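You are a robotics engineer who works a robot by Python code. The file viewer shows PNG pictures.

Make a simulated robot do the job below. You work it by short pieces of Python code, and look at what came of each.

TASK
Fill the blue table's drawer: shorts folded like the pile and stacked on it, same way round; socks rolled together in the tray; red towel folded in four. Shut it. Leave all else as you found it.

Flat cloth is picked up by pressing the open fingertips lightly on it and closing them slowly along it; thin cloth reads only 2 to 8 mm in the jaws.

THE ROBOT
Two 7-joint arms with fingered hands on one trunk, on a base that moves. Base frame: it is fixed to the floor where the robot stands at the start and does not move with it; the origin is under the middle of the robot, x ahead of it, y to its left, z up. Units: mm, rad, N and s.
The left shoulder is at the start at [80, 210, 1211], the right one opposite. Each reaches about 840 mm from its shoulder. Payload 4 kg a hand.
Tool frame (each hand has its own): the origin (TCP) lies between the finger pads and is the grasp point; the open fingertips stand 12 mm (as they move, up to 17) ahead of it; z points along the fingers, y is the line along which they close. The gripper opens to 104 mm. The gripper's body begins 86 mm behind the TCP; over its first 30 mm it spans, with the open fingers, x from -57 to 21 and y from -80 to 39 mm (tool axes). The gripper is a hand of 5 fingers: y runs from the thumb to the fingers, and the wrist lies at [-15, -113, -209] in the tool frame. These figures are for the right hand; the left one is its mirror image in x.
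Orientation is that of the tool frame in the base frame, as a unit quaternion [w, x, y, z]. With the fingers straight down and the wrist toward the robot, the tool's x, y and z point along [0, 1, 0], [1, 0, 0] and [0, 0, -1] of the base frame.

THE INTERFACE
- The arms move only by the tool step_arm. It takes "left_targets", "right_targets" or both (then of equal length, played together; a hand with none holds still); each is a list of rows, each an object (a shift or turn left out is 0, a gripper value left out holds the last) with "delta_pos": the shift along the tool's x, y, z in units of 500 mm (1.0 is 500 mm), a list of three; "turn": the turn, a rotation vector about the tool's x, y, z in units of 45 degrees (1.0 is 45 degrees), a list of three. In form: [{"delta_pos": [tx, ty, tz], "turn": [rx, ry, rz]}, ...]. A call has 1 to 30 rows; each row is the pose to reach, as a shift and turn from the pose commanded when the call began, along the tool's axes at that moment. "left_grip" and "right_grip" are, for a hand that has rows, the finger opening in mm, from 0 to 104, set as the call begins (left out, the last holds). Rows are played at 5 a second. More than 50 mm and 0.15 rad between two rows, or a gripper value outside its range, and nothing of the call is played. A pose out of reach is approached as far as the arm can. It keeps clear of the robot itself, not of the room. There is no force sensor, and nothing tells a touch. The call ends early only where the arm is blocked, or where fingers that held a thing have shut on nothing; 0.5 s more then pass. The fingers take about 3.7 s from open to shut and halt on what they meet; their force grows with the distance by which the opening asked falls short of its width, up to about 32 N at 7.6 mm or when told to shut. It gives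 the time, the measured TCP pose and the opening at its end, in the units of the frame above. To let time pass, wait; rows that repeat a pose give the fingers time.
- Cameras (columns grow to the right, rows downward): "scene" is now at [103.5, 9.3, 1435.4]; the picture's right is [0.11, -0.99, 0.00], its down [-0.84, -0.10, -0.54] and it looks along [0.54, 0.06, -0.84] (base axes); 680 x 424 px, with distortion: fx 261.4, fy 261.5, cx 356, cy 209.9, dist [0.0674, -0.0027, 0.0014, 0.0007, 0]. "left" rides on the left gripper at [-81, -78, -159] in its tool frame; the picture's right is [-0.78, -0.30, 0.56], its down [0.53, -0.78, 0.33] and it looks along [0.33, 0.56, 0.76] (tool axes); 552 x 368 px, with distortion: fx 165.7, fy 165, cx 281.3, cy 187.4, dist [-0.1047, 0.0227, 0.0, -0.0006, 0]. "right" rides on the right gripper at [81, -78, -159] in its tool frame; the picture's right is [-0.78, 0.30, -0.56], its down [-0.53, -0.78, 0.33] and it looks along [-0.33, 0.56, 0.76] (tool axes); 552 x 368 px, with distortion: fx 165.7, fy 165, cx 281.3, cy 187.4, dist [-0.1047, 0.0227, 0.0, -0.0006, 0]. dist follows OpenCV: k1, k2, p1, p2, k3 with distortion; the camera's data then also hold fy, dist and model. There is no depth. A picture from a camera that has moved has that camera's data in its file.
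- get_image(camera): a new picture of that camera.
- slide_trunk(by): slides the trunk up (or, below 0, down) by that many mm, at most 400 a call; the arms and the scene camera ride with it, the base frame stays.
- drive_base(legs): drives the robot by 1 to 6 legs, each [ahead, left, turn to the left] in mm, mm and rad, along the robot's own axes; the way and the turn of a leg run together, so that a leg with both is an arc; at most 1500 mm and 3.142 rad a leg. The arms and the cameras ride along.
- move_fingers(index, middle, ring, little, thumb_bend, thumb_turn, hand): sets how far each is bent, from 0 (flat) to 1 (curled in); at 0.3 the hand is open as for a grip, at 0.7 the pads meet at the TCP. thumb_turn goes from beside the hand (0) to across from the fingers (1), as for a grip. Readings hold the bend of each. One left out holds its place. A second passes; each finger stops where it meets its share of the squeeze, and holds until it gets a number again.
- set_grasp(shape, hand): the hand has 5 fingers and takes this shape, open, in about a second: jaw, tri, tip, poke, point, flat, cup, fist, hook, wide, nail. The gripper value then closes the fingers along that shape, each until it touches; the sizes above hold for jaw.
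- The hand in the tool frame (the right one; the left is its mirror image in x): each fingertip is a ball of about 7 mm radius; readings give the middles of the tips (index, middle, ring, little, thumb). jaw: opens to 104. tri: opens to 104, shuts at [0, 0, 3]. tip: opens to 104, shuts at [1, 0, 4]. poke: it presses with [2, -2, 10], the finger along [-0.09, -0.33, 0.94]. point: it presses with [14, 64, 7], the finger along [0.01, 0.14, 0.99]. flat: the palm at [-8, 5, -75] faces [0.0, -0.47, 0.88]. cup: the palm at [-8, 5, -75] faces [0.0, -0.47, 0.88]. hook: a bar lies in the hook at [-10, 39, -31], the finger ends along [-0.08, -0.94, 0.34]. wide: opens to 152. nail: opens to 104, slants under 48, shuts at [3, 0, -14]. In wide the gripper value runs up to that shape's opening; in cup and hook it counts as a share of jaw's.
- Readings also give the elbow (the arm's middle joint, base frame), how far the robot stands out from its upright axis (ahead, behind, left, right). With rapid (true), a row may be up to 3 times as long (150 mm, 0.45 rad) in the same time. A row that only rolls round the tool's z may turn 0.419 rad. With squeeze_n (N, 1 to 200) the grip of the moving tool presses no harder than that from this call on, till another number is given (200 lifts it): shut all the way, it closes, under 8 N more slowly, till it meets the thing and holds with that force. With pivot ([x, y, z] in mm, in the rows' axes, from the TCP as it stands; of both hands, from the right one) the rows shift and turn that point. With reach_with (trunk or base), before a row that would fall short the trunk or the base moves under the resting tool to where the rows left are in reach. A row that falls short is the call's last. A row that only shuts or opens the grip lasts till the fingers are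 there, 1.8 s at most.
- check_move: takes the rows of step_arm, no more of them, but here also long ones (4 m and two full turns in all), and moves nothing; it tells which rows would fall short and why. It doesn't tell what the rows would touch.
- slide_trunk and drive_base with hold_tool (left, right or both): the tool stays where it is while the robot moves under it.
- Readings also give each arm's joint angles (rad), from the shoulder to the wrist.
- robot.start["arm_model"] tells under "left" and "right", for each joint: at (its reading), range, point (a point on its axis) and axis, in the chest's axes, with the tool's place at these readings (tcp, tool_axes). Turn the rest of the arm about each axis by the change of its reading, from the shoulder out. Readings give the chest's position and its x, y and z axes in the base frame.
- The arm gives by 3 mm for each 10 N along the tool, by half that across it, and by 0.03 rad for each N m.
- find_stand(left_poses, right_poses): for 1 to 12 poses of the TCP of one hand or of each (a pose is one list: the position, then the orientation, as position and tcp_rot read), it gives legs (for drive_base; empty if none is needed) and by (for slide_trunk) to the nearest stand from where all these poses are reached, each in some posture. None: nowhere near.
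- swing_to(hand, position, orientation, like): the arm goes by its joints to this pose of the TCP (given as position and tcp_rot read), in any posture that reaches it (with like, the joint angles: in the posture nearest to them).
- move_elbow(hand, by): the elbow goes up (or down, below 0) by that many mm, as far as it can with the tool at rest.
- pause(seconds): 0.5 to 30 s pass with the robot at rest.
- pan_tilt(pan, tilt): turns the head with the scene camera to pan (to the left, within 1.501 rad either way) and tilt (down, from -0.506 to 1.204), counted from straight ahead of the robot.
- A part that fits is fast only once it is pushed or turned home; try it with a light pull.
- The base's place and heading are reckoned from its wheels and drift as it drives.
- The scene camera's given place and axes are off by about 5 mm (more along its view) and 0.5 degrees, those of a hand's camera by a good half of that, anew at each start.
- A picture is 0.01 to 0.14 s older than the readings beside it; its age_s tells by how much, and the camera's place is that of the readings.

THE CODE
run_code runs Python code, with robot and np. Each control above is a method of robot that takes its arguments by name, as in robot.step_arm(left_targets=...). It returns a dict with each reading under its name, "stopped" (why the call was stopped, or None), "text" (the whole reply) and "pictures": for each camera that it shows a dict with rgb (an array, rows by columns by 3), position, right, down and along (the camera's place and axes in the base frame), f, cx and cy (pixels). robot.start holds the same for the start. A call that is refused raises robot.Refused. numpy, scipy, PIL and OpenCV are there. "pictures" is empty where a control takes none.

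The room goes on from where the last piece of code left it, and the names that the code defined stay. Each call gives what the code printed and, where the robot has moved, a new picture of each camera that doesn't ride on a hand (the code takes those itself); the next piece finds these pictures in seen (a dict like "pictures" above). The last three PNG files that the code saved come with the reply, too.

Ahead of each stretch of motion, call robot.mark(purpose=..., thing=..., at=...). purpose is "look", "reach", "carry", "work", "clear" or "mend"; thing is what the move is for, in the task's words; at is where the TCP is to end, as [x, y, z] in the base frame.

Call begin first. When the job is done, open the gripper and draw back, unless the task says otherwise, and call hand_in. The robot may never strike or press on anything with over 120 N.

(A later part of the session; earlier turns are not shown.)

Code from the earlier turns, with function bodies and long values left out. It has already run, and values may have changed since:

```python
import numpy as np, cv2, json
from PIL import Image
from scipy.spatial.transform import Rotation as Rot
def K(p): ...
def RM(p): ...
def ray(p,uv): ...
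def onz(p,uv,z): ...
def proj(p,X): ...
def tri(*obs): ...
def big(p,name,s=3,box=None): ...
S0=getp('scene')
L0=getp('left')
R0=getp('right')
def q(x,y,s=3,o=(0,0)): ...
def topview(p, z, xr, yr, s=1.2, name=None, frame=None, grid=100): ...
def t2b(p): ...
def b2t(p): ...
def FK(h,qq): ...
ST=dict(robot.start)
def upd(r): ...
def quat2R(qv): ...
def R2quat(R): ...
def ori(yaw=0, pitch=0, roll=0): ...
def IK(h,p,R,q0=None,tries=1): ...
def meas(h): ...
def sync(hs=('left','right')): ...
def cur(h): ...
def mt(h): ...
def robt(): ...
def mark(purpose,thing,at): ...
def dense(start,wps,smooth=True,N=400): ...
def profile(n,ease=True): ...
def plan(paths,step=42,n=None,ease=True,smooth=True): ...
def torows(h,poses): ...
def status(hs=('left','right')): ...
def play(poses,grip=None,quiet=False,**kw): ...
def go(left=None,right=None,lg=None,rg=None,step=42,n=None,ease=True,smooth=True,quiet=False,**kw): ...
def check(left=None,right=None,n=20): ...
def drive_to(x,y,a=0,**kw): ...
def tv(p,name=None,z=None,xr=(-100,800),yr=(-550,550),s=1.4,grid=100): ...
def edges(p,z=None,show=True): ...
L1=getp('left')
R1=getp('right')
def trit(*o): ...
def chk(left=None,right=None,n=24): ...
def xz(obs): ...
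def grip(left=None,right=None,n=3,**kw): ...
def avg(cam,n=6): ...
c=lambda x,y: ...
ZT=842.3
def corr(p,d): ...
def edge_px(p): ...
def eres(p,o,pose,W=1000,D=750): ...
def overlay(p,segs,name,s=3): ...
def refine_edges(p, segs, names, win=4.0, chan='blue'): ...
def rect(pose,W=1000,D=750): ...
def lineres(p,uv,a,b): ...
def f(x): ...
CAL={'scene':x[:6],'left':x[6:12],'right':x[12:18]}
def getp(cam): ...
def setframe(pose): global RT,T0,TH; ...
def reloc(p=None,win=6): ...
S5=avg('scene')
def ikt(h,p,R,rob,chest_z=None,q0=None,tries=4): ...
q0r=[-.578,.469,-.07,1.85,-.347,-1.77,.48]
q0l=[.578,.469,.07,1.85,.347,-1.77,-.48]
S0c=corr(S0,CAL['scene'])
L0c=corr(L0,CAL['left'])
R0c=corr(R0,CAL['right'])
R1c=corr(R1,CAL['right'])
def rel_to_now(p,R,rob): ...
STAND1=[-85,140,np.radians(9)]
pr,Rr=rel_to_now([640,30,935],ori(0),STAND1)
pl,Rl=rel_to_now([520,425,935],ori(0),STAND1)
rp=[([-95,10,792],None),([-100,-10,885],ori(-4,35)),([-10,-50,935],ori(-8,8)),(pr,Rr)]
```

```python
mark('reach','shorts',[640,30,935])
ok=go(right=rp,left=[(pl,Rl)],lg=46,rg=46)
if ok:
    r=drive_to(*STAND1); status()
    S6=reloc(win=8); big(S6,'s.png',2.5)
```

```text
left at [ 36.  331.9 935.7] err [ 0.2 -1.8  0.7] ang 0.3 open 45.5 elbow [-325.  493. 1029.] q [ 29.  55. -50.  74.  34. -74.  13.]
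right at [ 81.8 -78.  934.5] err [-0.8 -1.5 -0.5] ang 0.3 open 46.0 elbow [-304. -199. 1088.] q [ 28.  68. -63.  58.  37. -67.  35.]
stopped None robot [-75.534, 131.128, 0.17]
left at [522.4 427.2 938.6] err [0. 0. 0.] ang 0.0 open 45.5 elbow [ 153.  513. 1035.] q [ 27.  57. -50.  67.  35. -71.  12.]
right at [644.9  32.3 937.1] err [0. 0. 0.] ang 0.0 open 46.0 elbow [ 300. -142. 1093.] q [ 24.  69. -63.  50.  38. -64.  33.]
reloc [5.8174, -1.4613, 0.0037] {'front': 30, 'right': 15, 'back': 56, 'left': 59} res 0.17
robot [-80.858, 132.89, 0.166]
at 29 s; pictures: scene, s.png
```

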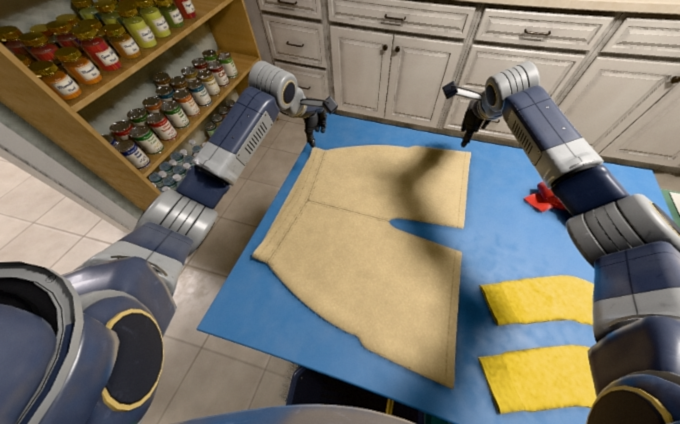

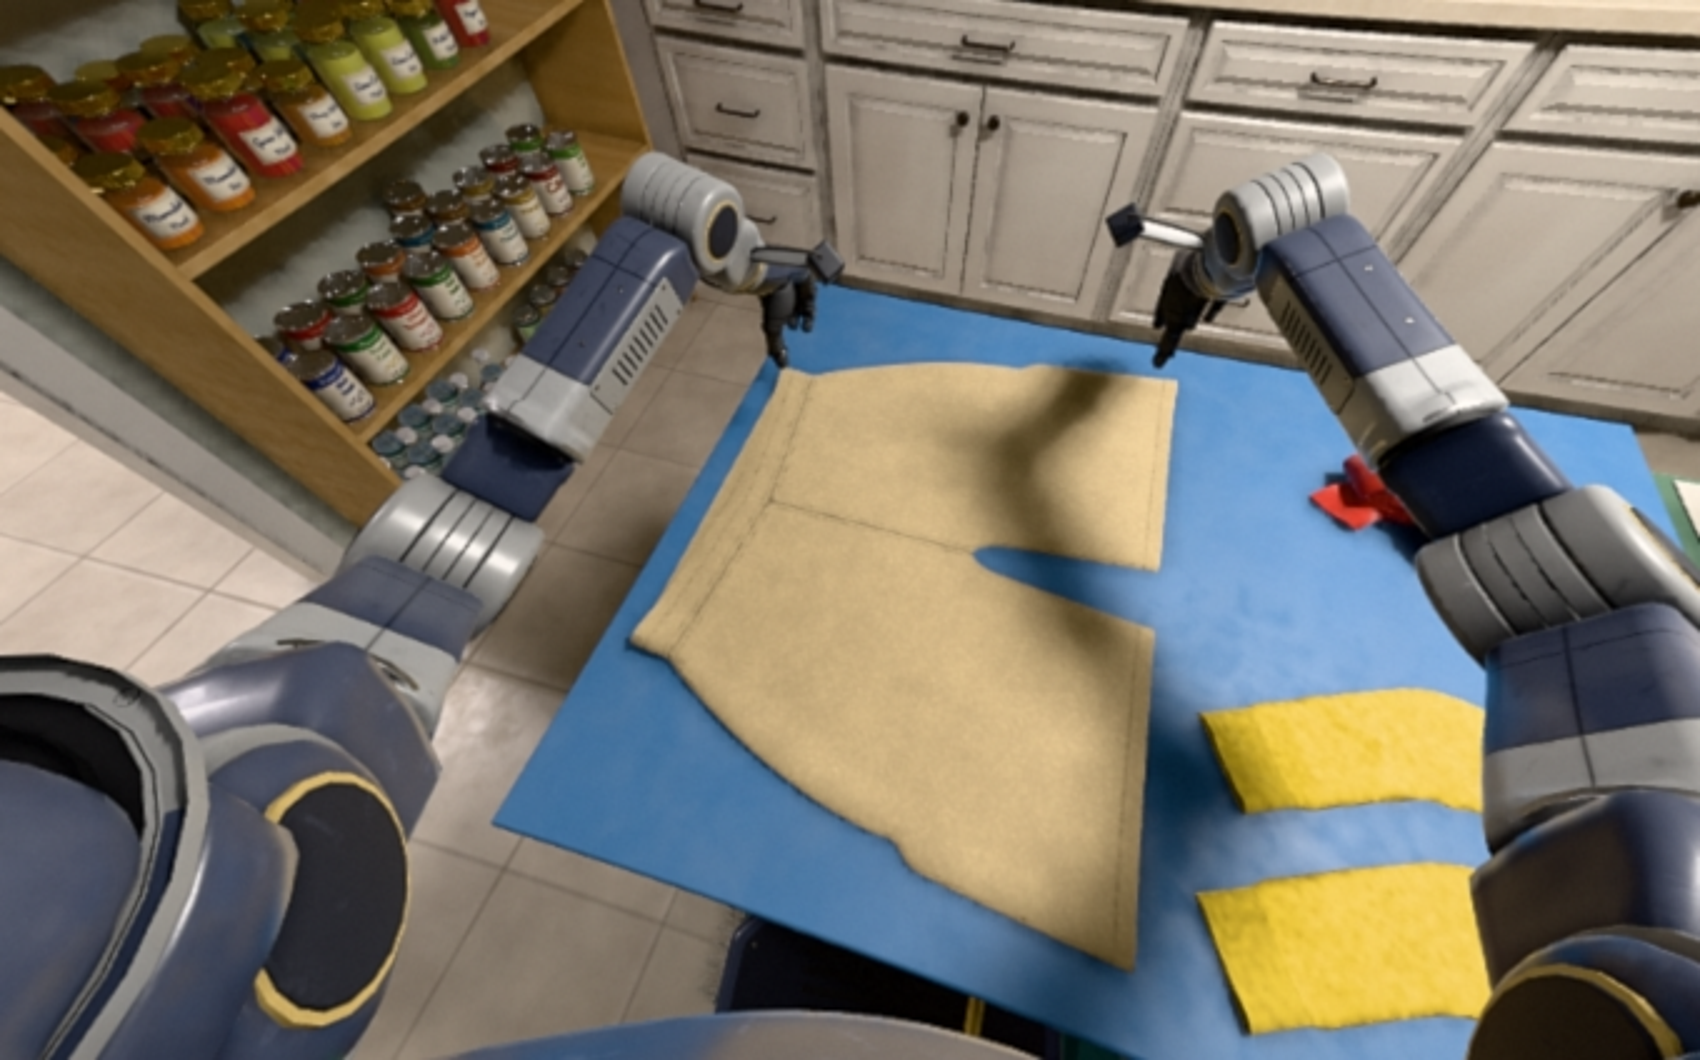

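```python
L6=getp('left');R6=getp('right');big(L6,'l.png',2.5);big(R6,'r.png',2.5)
tv(S6,'t.png',z=849,xr=(-50,780),yr=(-150,550),s=1.4,grid=50)
print(ST['chest position'],ST['chest axes'])
```

```text
[363.9, 370.4, 1213.4] [[0.9583, 0.2853, 0.0182], [-0.2853, 0.9584, 0.0], [-0.0175, -0.0052, 0.9998]]
at 29 s; pictures: l.png, r.png, t.png
```

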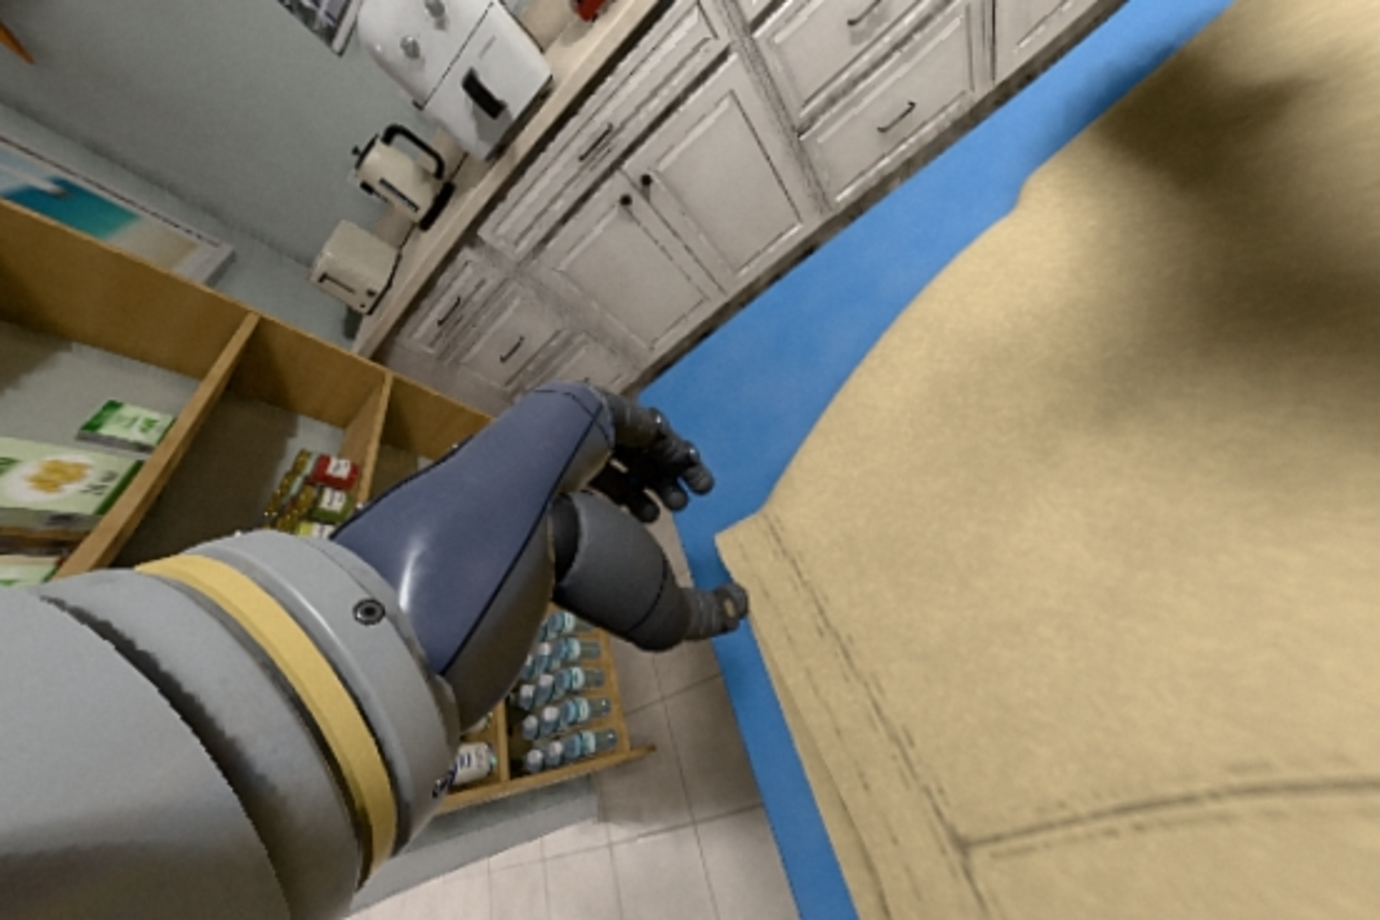

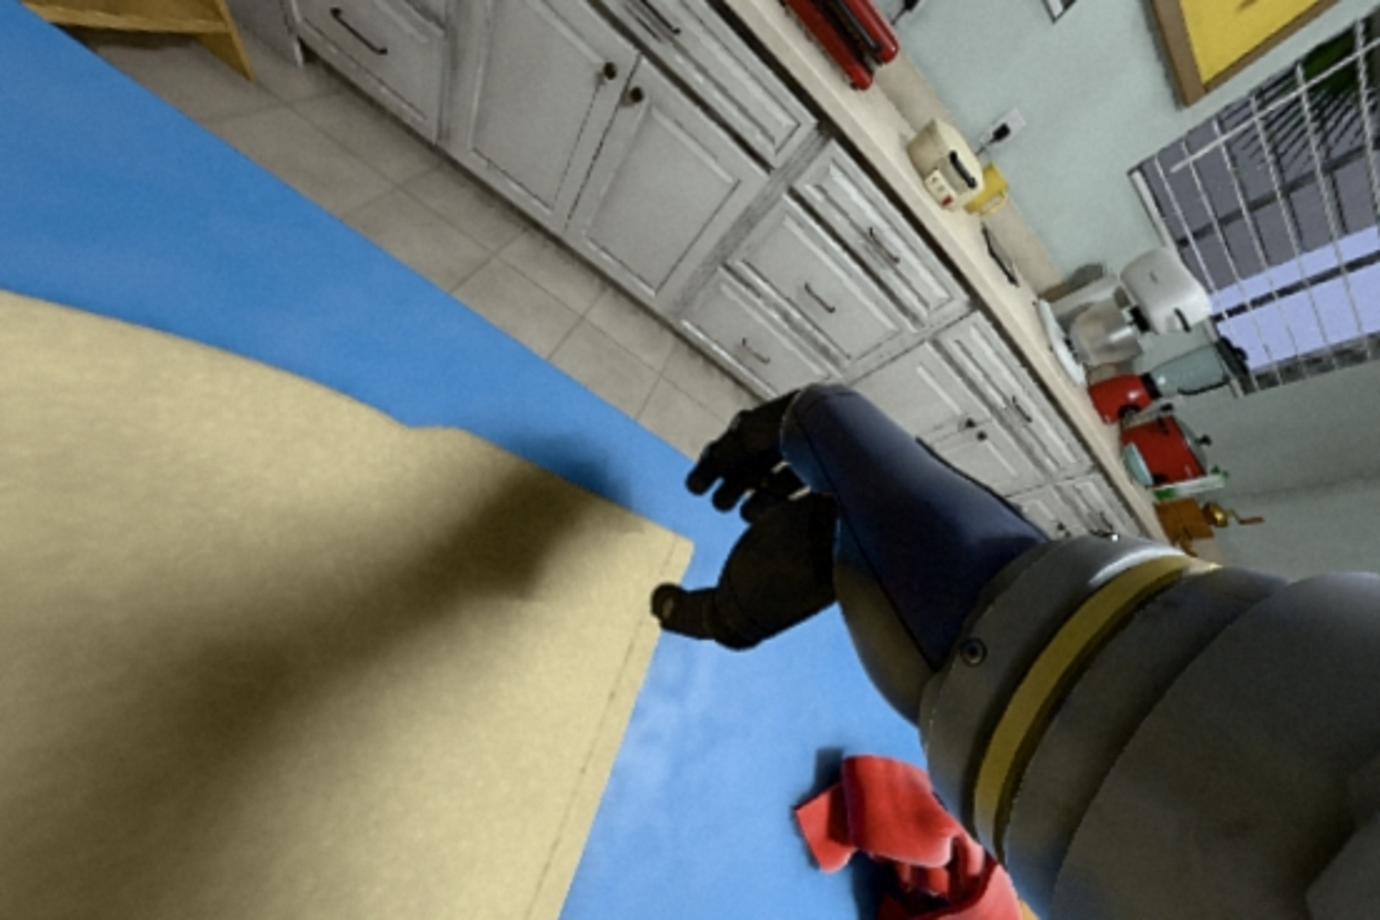

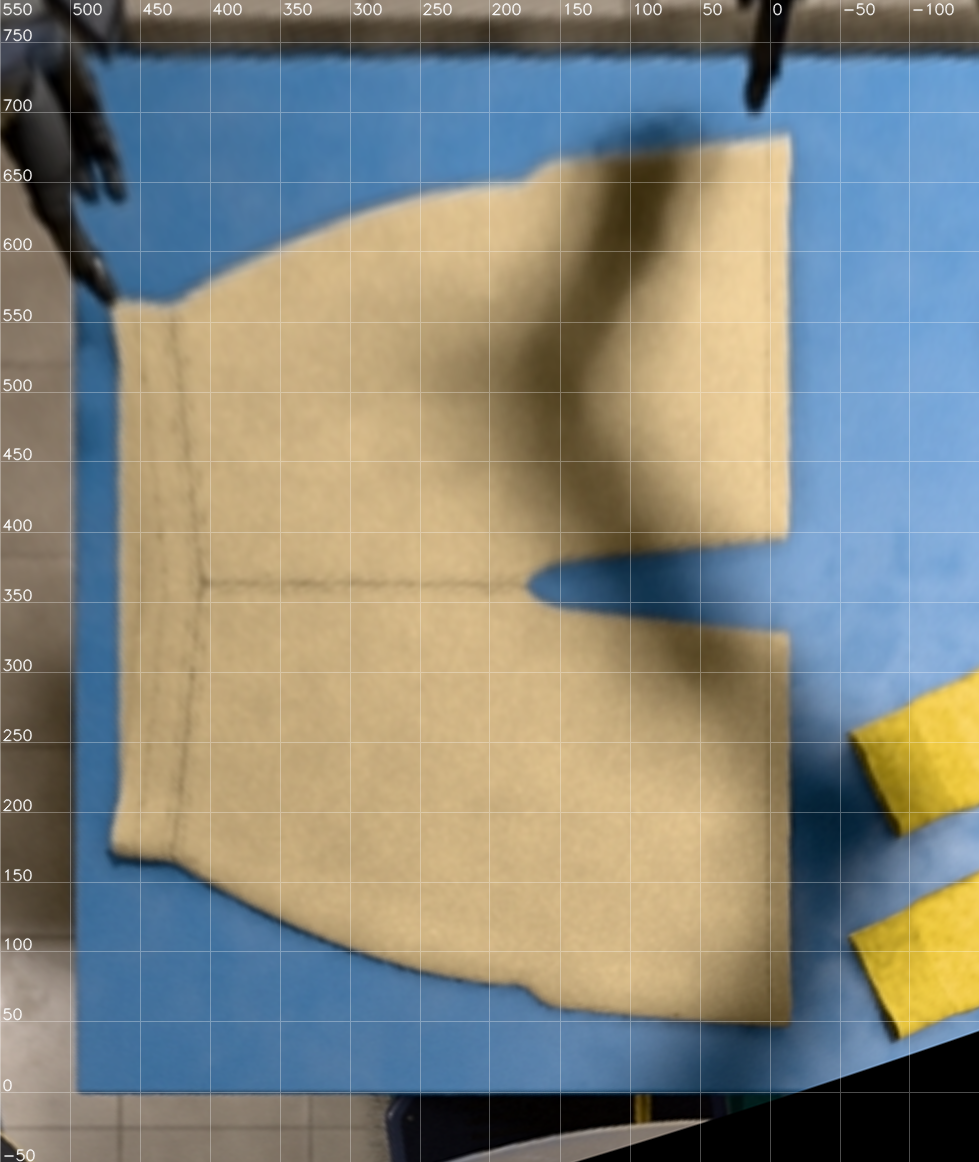

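```python
g=lambda x,y:q(x,y,2.5)
print('hem far',trit((S6,g(1178,381)),(R6,g(694,543))))
print('waist far',trit((S6,g(781,369)),(L6,g(715,536))))
print('seam',trit((S6,g(772,500)),(L6,g(968,850))))
print('step',trit((L6,g(1014,208)),(R6,g(407,427)),(S6,g(1023,369))))
print('back edge',xz([(S6,g(1000,313)),(R6,g(400,263)),(L6,g(900,190))]))
print(b2t(onz(L6,g(640,392),ZT)),b2t(onz(L6,g(770,840),ZT)),b2t(onz(R6,g(400,263),ZT)),b2t(onz(L6,g(900,190),ZT)))
status()
```

```text
hem far (array([682.9, -14.7, 847. ]), [1.4, 1.4])
waist far (array([570.5, 474.5, 837.7]), [1.8, 1.8])
seam (array([363.3, 401.7, 850.7]), [0.2, 0.2])
step (array([650.4, 177. , 848.9]), [1.6, 2.8, 3.9])
back edge (array([738.4, 852.3]), array([ 3.4,  0.4, -3.8]))
[749.9 494.9 842.3] [383.7 502.7 842.3] [746.2 255.7 842.3] [744.5 205.8 842.3]
left at [518.2 426.7 938.6] err [0. 0. 0.] ang 0.0 open 45.5 elbow [ 149.  513. 1035.] q [ 27.  57. -50.  67.  35. -71.  12.]
right at [639.2  31.4 937.1] err [0. 0. 0.] ang 0.0 open 46.0 elbow [ 294. -141. 1093.] q [ 24.  69. -63.  50.  38. -64.  33.]
at 29 s; pictures: none, as the robot has not moved
```

```python
mark('reach','shorts',[667,28,854])
go(left=[([548,432,885],ori(0)),([550,432,854],None)],right=[([665,28,885],ori(0)),([667,28,854],None)],step=20)
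print(ST['left_fingertips'],ST['right_fingertips'])
def hp(name='h.png',s=3,box=(190,110,390,290)):
    ims=[]
    for cam in('left','right'):
        p=getp(cam);b=box if cam=='left' else (562-box[2],box[1],562-box[0],box[3])
        im=Image.fromarray(p['rgb']).crop(b);im=im.point(lambda v:int(255*(v/255)**.75));ims.append(np.array(im.resize((im.width*s,im.height*s),Image.BICUBIC)))
    Image.fromarray(np.hstack(ims)).save(name)
hp(s=4)
```

```text
left at [549.6 432.4 854.9] err [-0.4  0.4  0.9] ang 0.4 open 45.5 elbow [ 158.  490. 1025.] q [ 21.  54. -50.  50.  34. -56.   7.]
right at [669.5  28.2 853.5] err [ 2.5  0.2 -0.5] ang 0.3 open 46.8 elbow [ 298.  -98. 1080.] q [ 15.  66. -61.  28.  38. -48.  26.]
[[-6.3, 30.7, 4.2], [11.1, 30.2, 3.4], [26.9, 31.1, 0.0], [42.0, 33.0, -12.9], [0.5, -31.0, 2.6]] [[6.9, 30.1, 3.7], [-10.6, 30.5, 4.5], [-26.2, 30.7, -0.3], [-42.3, 32.2, -11.6], [0.7, -31.4, 2.6]]
at 31 s; pictures: scene, h.png
```

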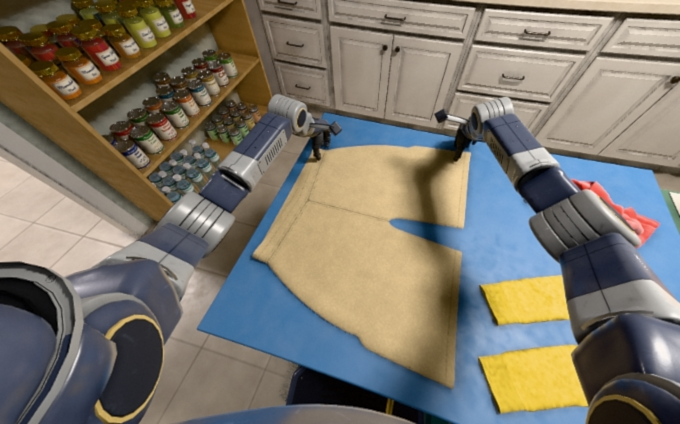

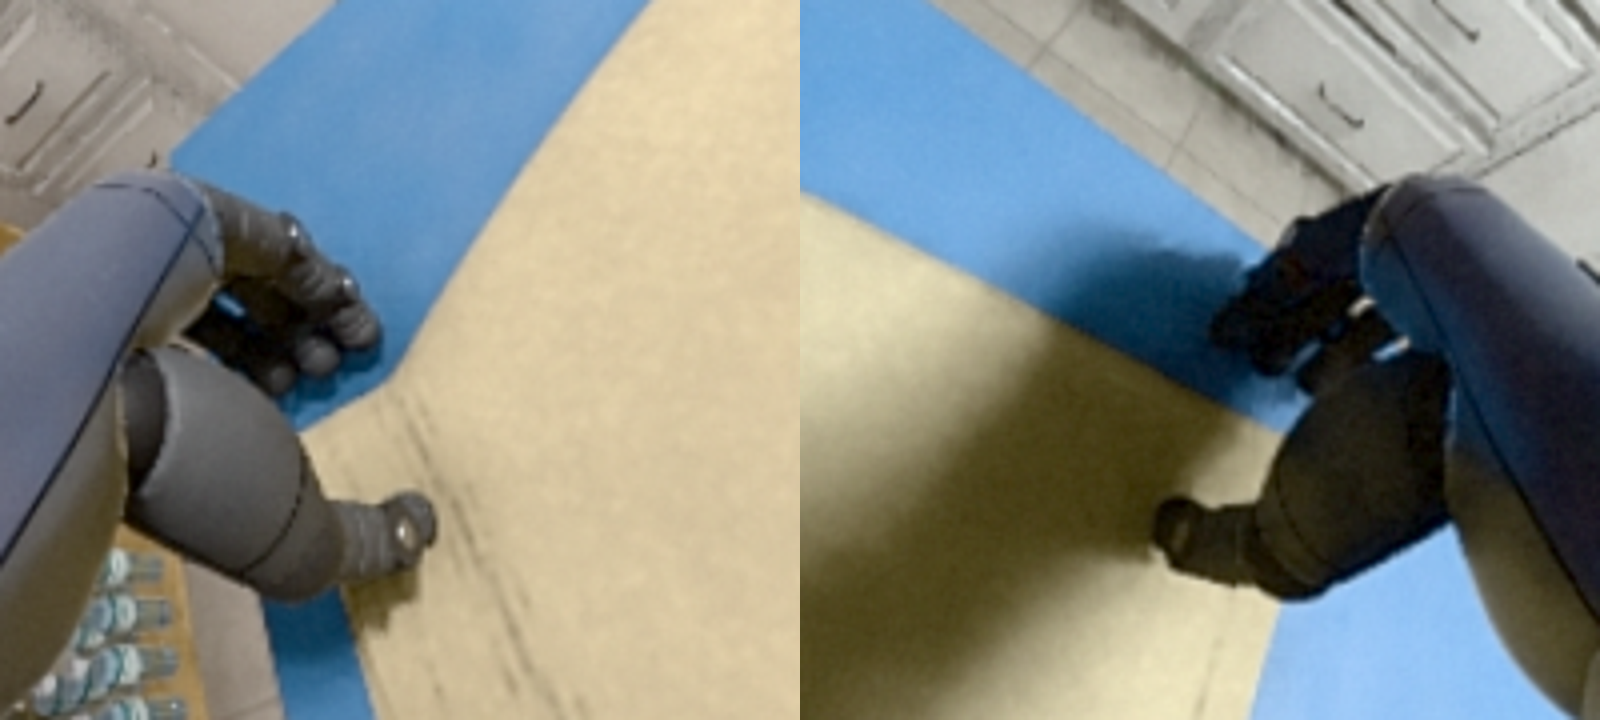

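```python
go(left=[([550,432,851],None)],right=[([666,28,850.5],None)],n=1)
print(ST['left_fingertips'],ST['right_fingertips'])
go(left=[([535,432,851],None)],right=[([651,28,850.5],None)],lg=0,rg=0,n=9,ease=False)
print(ST['left_fingertips'],ST['right_fingertips'])
hp(s=4)
```

```text
left at [549.3 432.2 854.6] err [-0.7  0.2  3.6] ang 0.3 open 45.5 elbow [ 159.  489. 1026.] q [ 20.  54. -49.  50.  34. -56.   7.]
right at [668.4  28.6 853.2] err [2.4 0.6 2.7] ang 0.4 open 46.2 elbow [ 298.  -99. 1079.] q [ 15.  66. -61.  28.  38. -48.  26.]
[[-6.3, 30.7, 4.2], [11.1, 30.2, 3.4], [26.9, 31.1, 0.0], [42.0, 33.0, -12.9], [-0.1, -30.1, 3.2]] [[6.9, 30.1, 3.7], [-10.6, 30.5, 4.5], [-26.2, 30.7, -0.3], [-42.3, 32.2, -11.6], [0.7, -30.8, 2.9]]
left at [534.7 431.6 854.3] err [-0.3 -0.4  3.3] ang 0.4 open 4.5 elbow [ 146.  494. 1016.] q [ 23.  52. -50.  55.  32. -57.   8.]
right at [653.8  30.5 852.9] err [2.8 2.5 2.4] ang 0.2 open 0.5 elbow [ 291. -115. 1072.] q [ 18.  64. -64.  36.  37. -50.  30.]
[[-5.9, 1.5, 2.6], [10.9, 1.2, 3.7], [26.4, -0.9, 0.9], [41.8, 2.1, -12.0], [-0.2, -16.0, 1.8]] [[5.1, -1.1, 3.2], [-10.0, 1.9, 2.7], [-27.0, 0.0, 0.5], [-43.1, 2.0, -12.6], [-1.5, -15.5, 1.6]]
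at 34 s; pictures: scene, h.png
```

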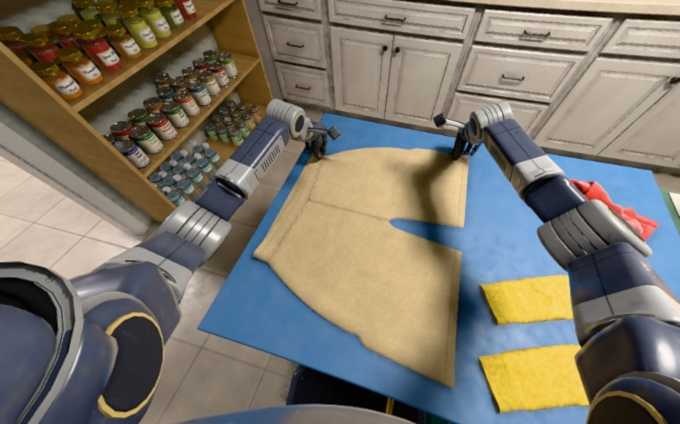

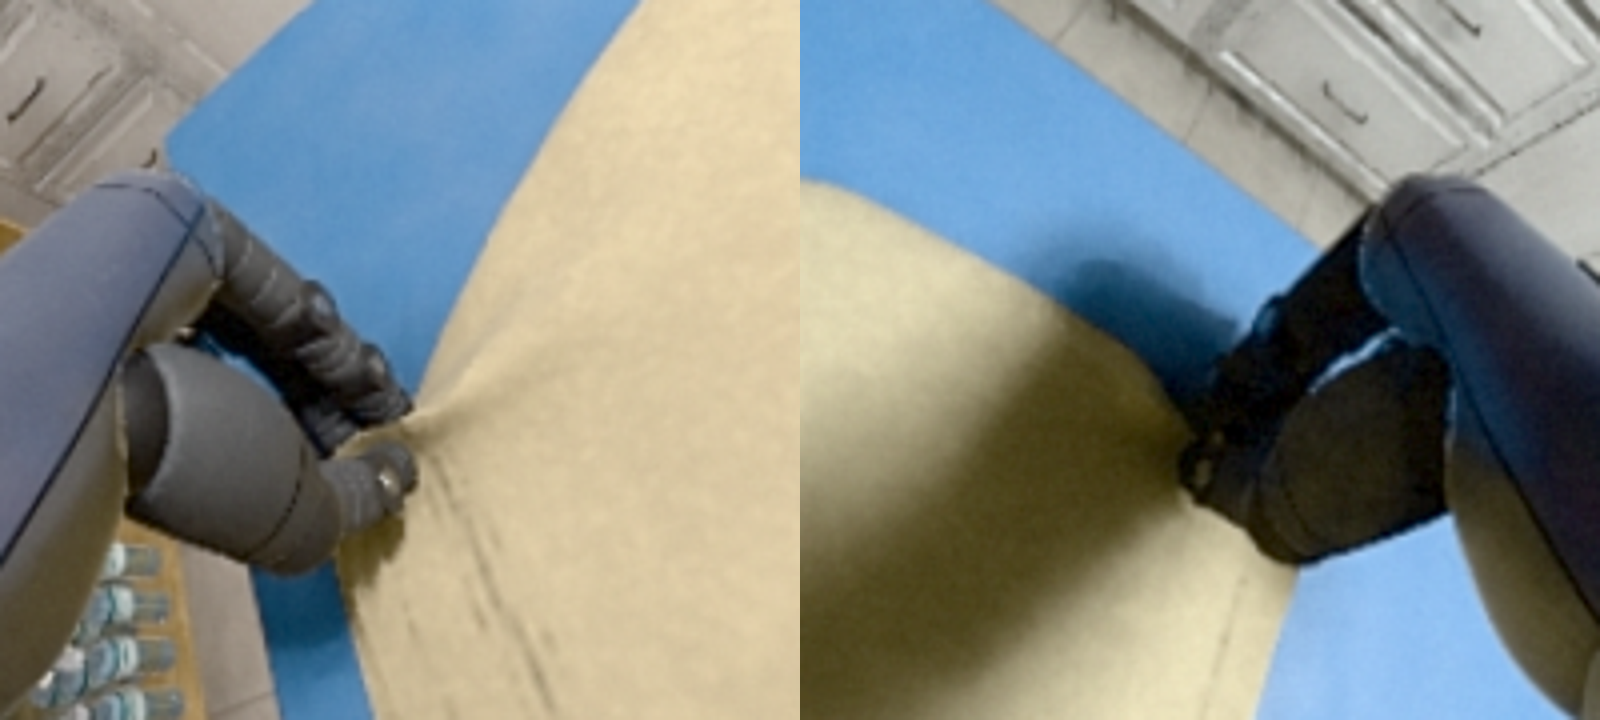

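```python
mark('work','shorts',[185,432,875])
go(left=[([530,432,880],None),([515,432,915],None)],right=[([645,28,890],None),([615,28,950],None)],step=20)
hp(s=4)
```

```text
left at [518.7 432.  912.4] err [ 3.7 -0.  -2.6] ang 0.4 open 0.0 elbow [ 143.  509. 1024.] q [ 27.  54. -50.  66.  33. -68.  10.]
right at [618.4  29.5 946.9] err [ 3.4  1.5 -3.1] ang 0.1 open 0.0 elbow [ 286. -155. 1086.] q [ 27.  67. -63.  58.  36. -69.  35.]
at 37 s; pictures: scene, h.png
```

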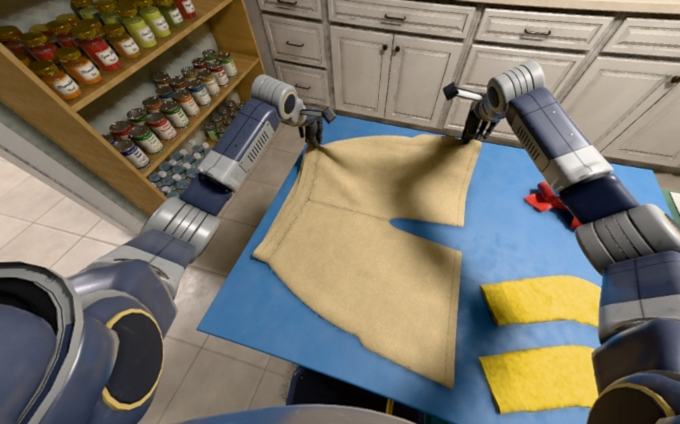

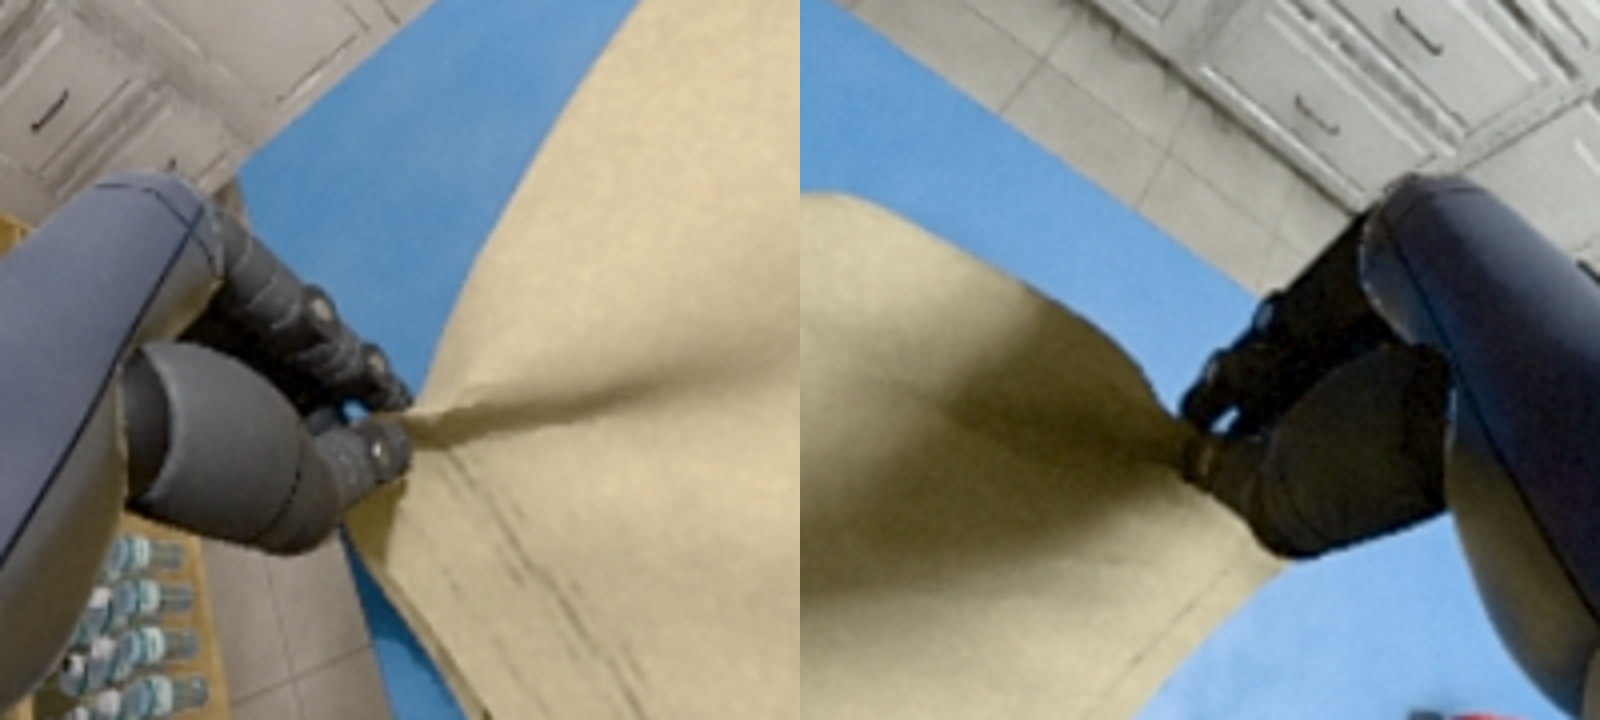

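```python
sync()
XC=365
def arc(r,a,y,k=.88): return [XC+r*np.cos(np.radians(a)),y,858+k*r*np.sin(np.radians(a))]
ok=go(left=[(arc(165,a,432),ori(0,p)) for a,p in ((50,0),(80,5),(105,12))],right=[(arc(282,a,28),ori(0,p)) for a,p in ((50,0),(80,5),(105,12))],step=36)
big(getp('scene'),'s.png',2)
```

```text
left at [321.9 433.  999.5] err [-0.4  1.   1.2] ang 0.4 open 0.0 elbow [ -2. 498. 947.] q [ 59.  31. -55. 123.  30. -89.   7.]
right at [ 293.3   27.6 1098.5] err [ 1.3 -0.4  0.8] ang 0.3 open 0.0 elbow [ 233. -275. 1250.] q [  53.   99.  -69.  141.   64. -101.   92.]
at 41 s; pictures: scene, s.png
```

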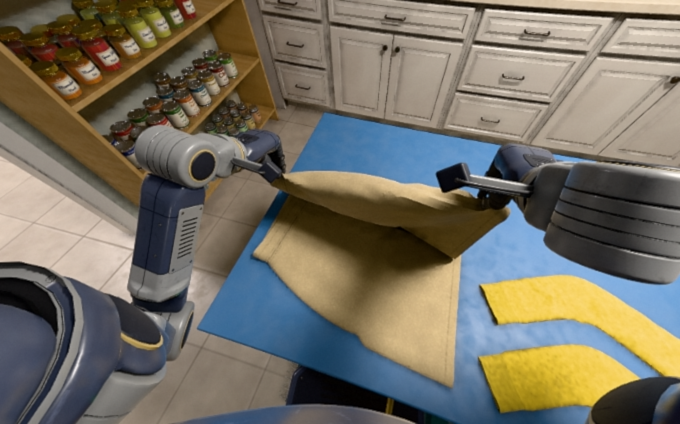

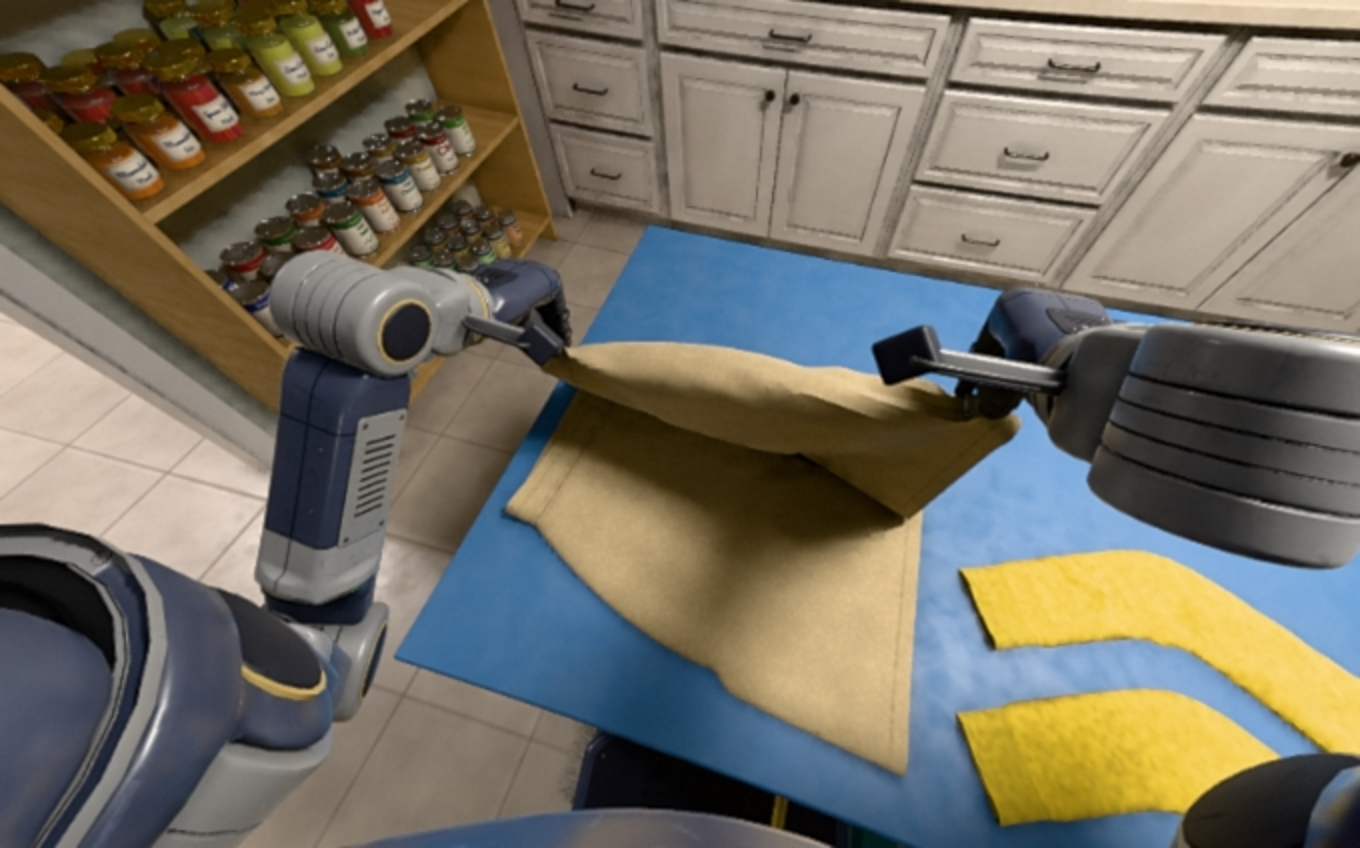

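```python
r=drive_to(-360,170,0,hold_tool='both');status()
S7=reloc(win=8)
```

```text
stopped None robot [-371.651, 173.677, 0.006]
left at [316.4 437.2 997.2] err [0. 0. 0.] ang 0.0 open 0.0 elbow [ -94.  533. 1039.] q [ 34.  58. -45.  74.  29. -68.  15.]
right at [ 289.8   32.2 1096.5] err [0. 0. 0.] ang 0.0 open 0.0 elbow [ -49. -219. 1225.] q [ 34.  93. -80.  82.  54. -68.  52.]
reloc [-5.2757, 0.1254, 0.0017] {'front': 70, 'right': 59, 'back': 65, 'left': 49} res 0.14
robot [-366.081, 174.171, 0.004]
at 48 s; pictures: scene
```

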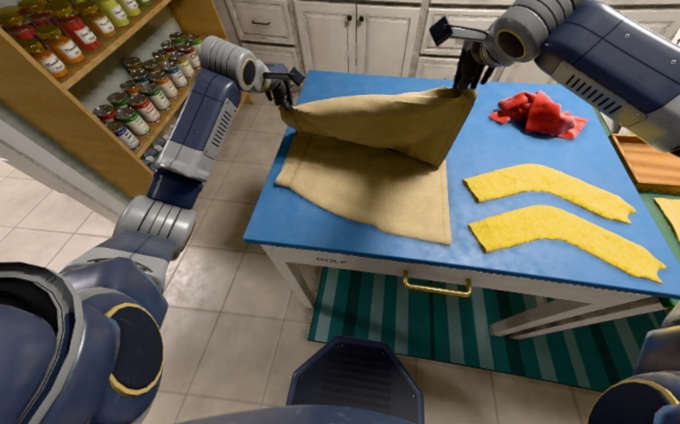

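```python
go(left=[(arc(168,135,433),ori(0,25)),([198,432,895],ori(0,38))],right=[(arc(285,135,29),ori(0,25)),([92,28,905],ori(0,38))],step=34)
S8=getp('scene');big(S8,'c.png',5,(230,90,500,280));hp(s=3,box=(150,60,420,320))
```

```text
left at [195.4 431.6 897. ] err [-2.6 -0.4  2. ] ang 0.2 open 0.0 elbow [-305.  374.  911.] q [ 73.  -1. -58. 102.  28. -30. -29.]
right at [ 88.9  26.9 907.8] err [-3.1 -1.1  2.8] ang 0.3 open 0.0 elbow [-169. -278. 1074.] q [  62.   60. -137.  121.  -39.  -77.  104.]
at 52 s; pictures: scene, c.png, h.png
```

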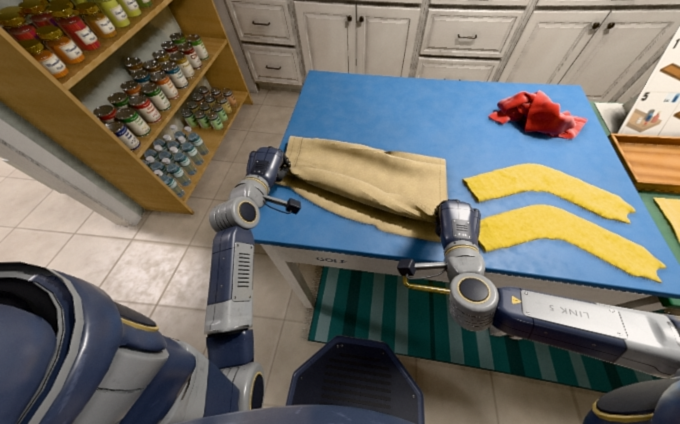

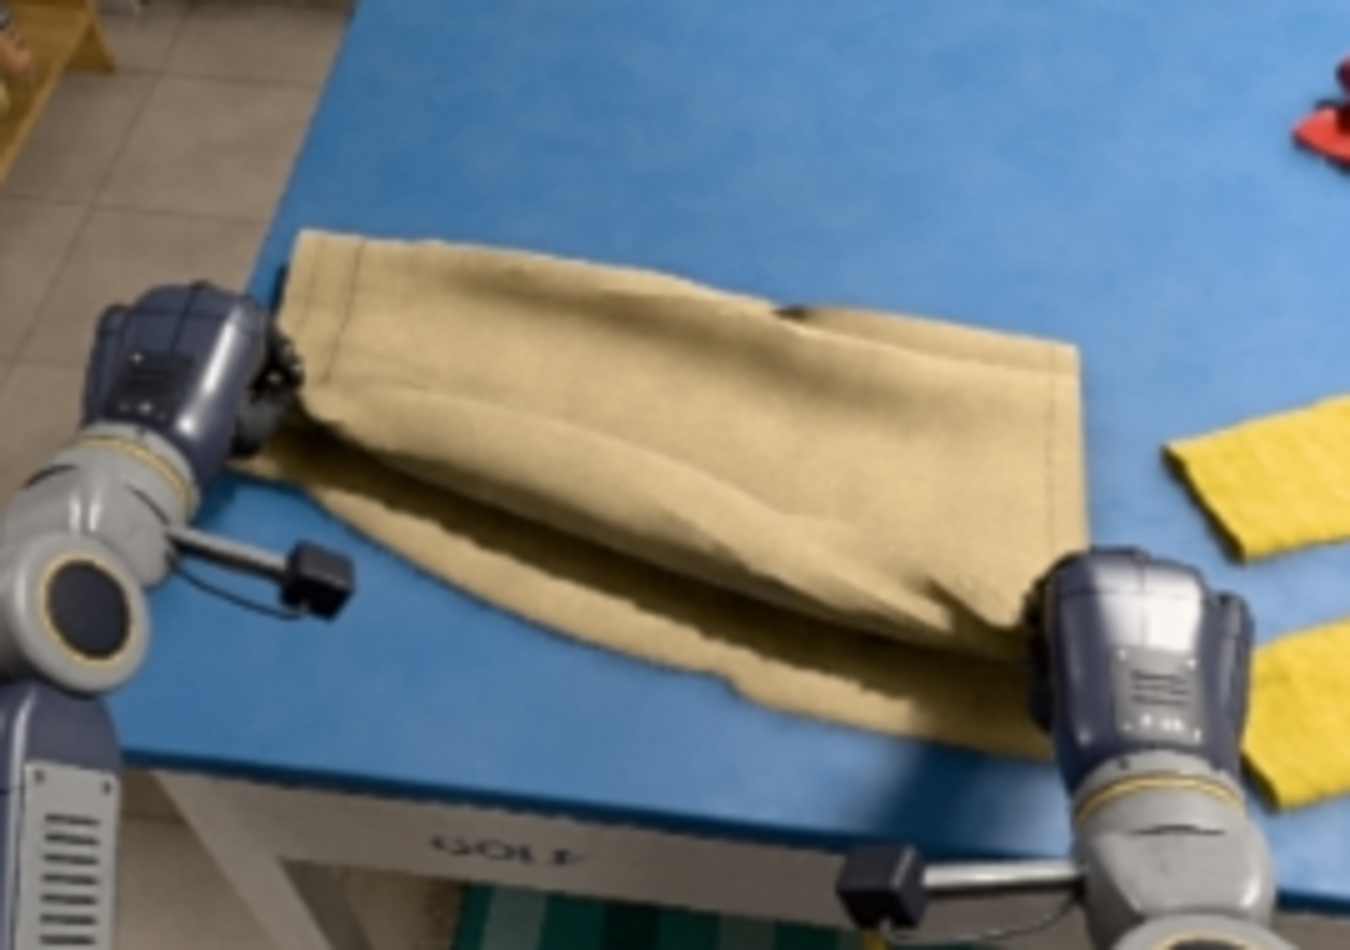

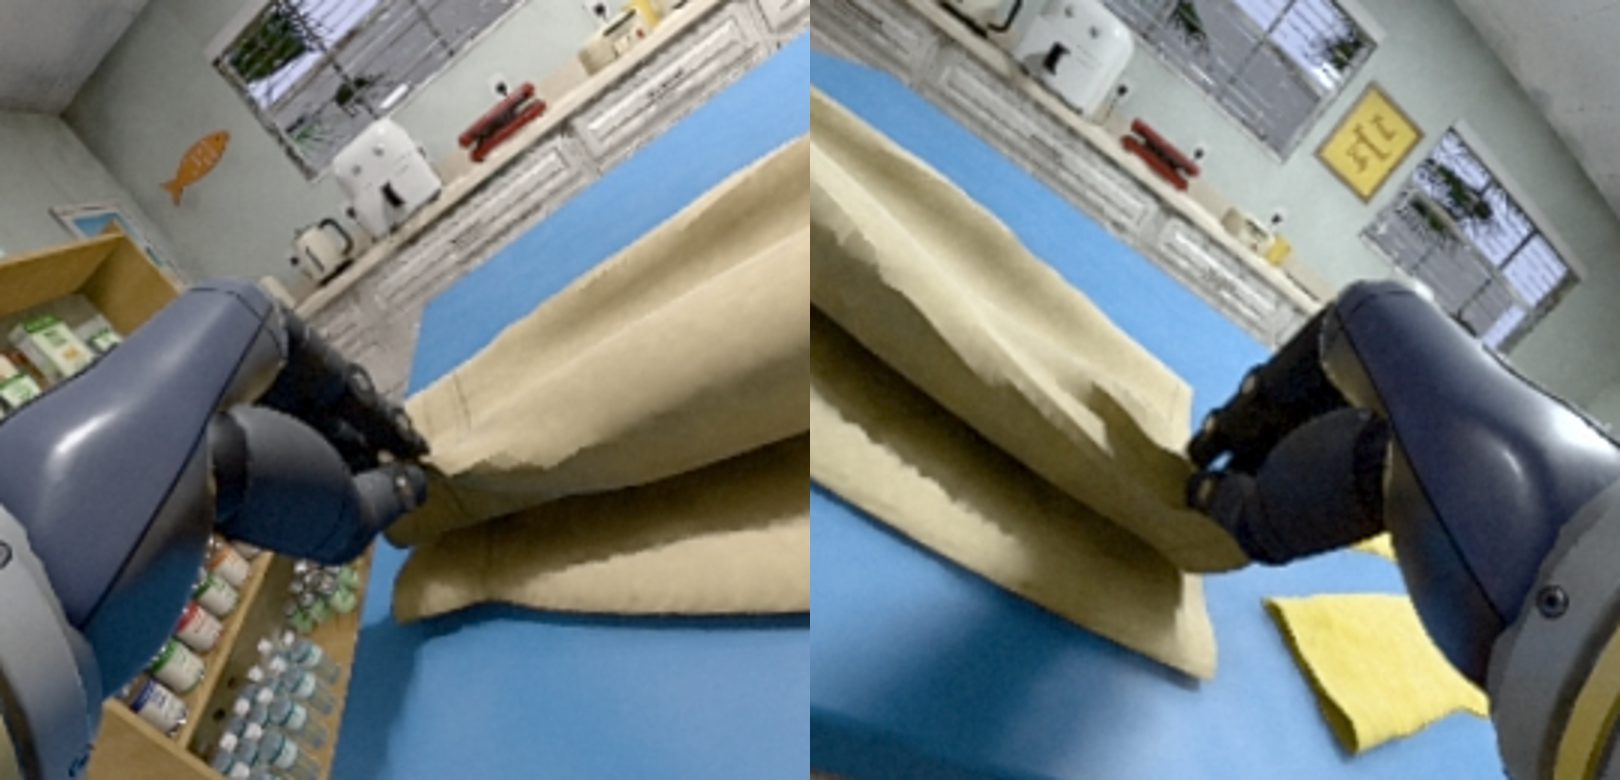

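```python
sync()
go(left=[([178,432,884],ori(0,50))],right=[([62,28,878],ori(0,50))],step=16)
S8=getp('scene');tv(S8,'t.png',z=858,xr=(-50,480),yr=(-150,550),s=1.8,grid=50);hp(s=3,box=(150,60,420,320))
```

```text
left at [180.9 432.2 886.9] err [2.9 0.2 2.9] ang 3.2 open 0.0 elbow [-324.  325.  920.] q [ 68. -11. -45.  99.  64. -25. -73.]
right at [ 72.3  27.9 889.7] err [10.3 -0.1 11.7] ang 4.6 open 0.0 elbow [-183. -270. 1052.] q [  65.   55. -147.  115.  -57.  -81.  111.]
at 53 s; pictures: scene, t.png, h.png
```

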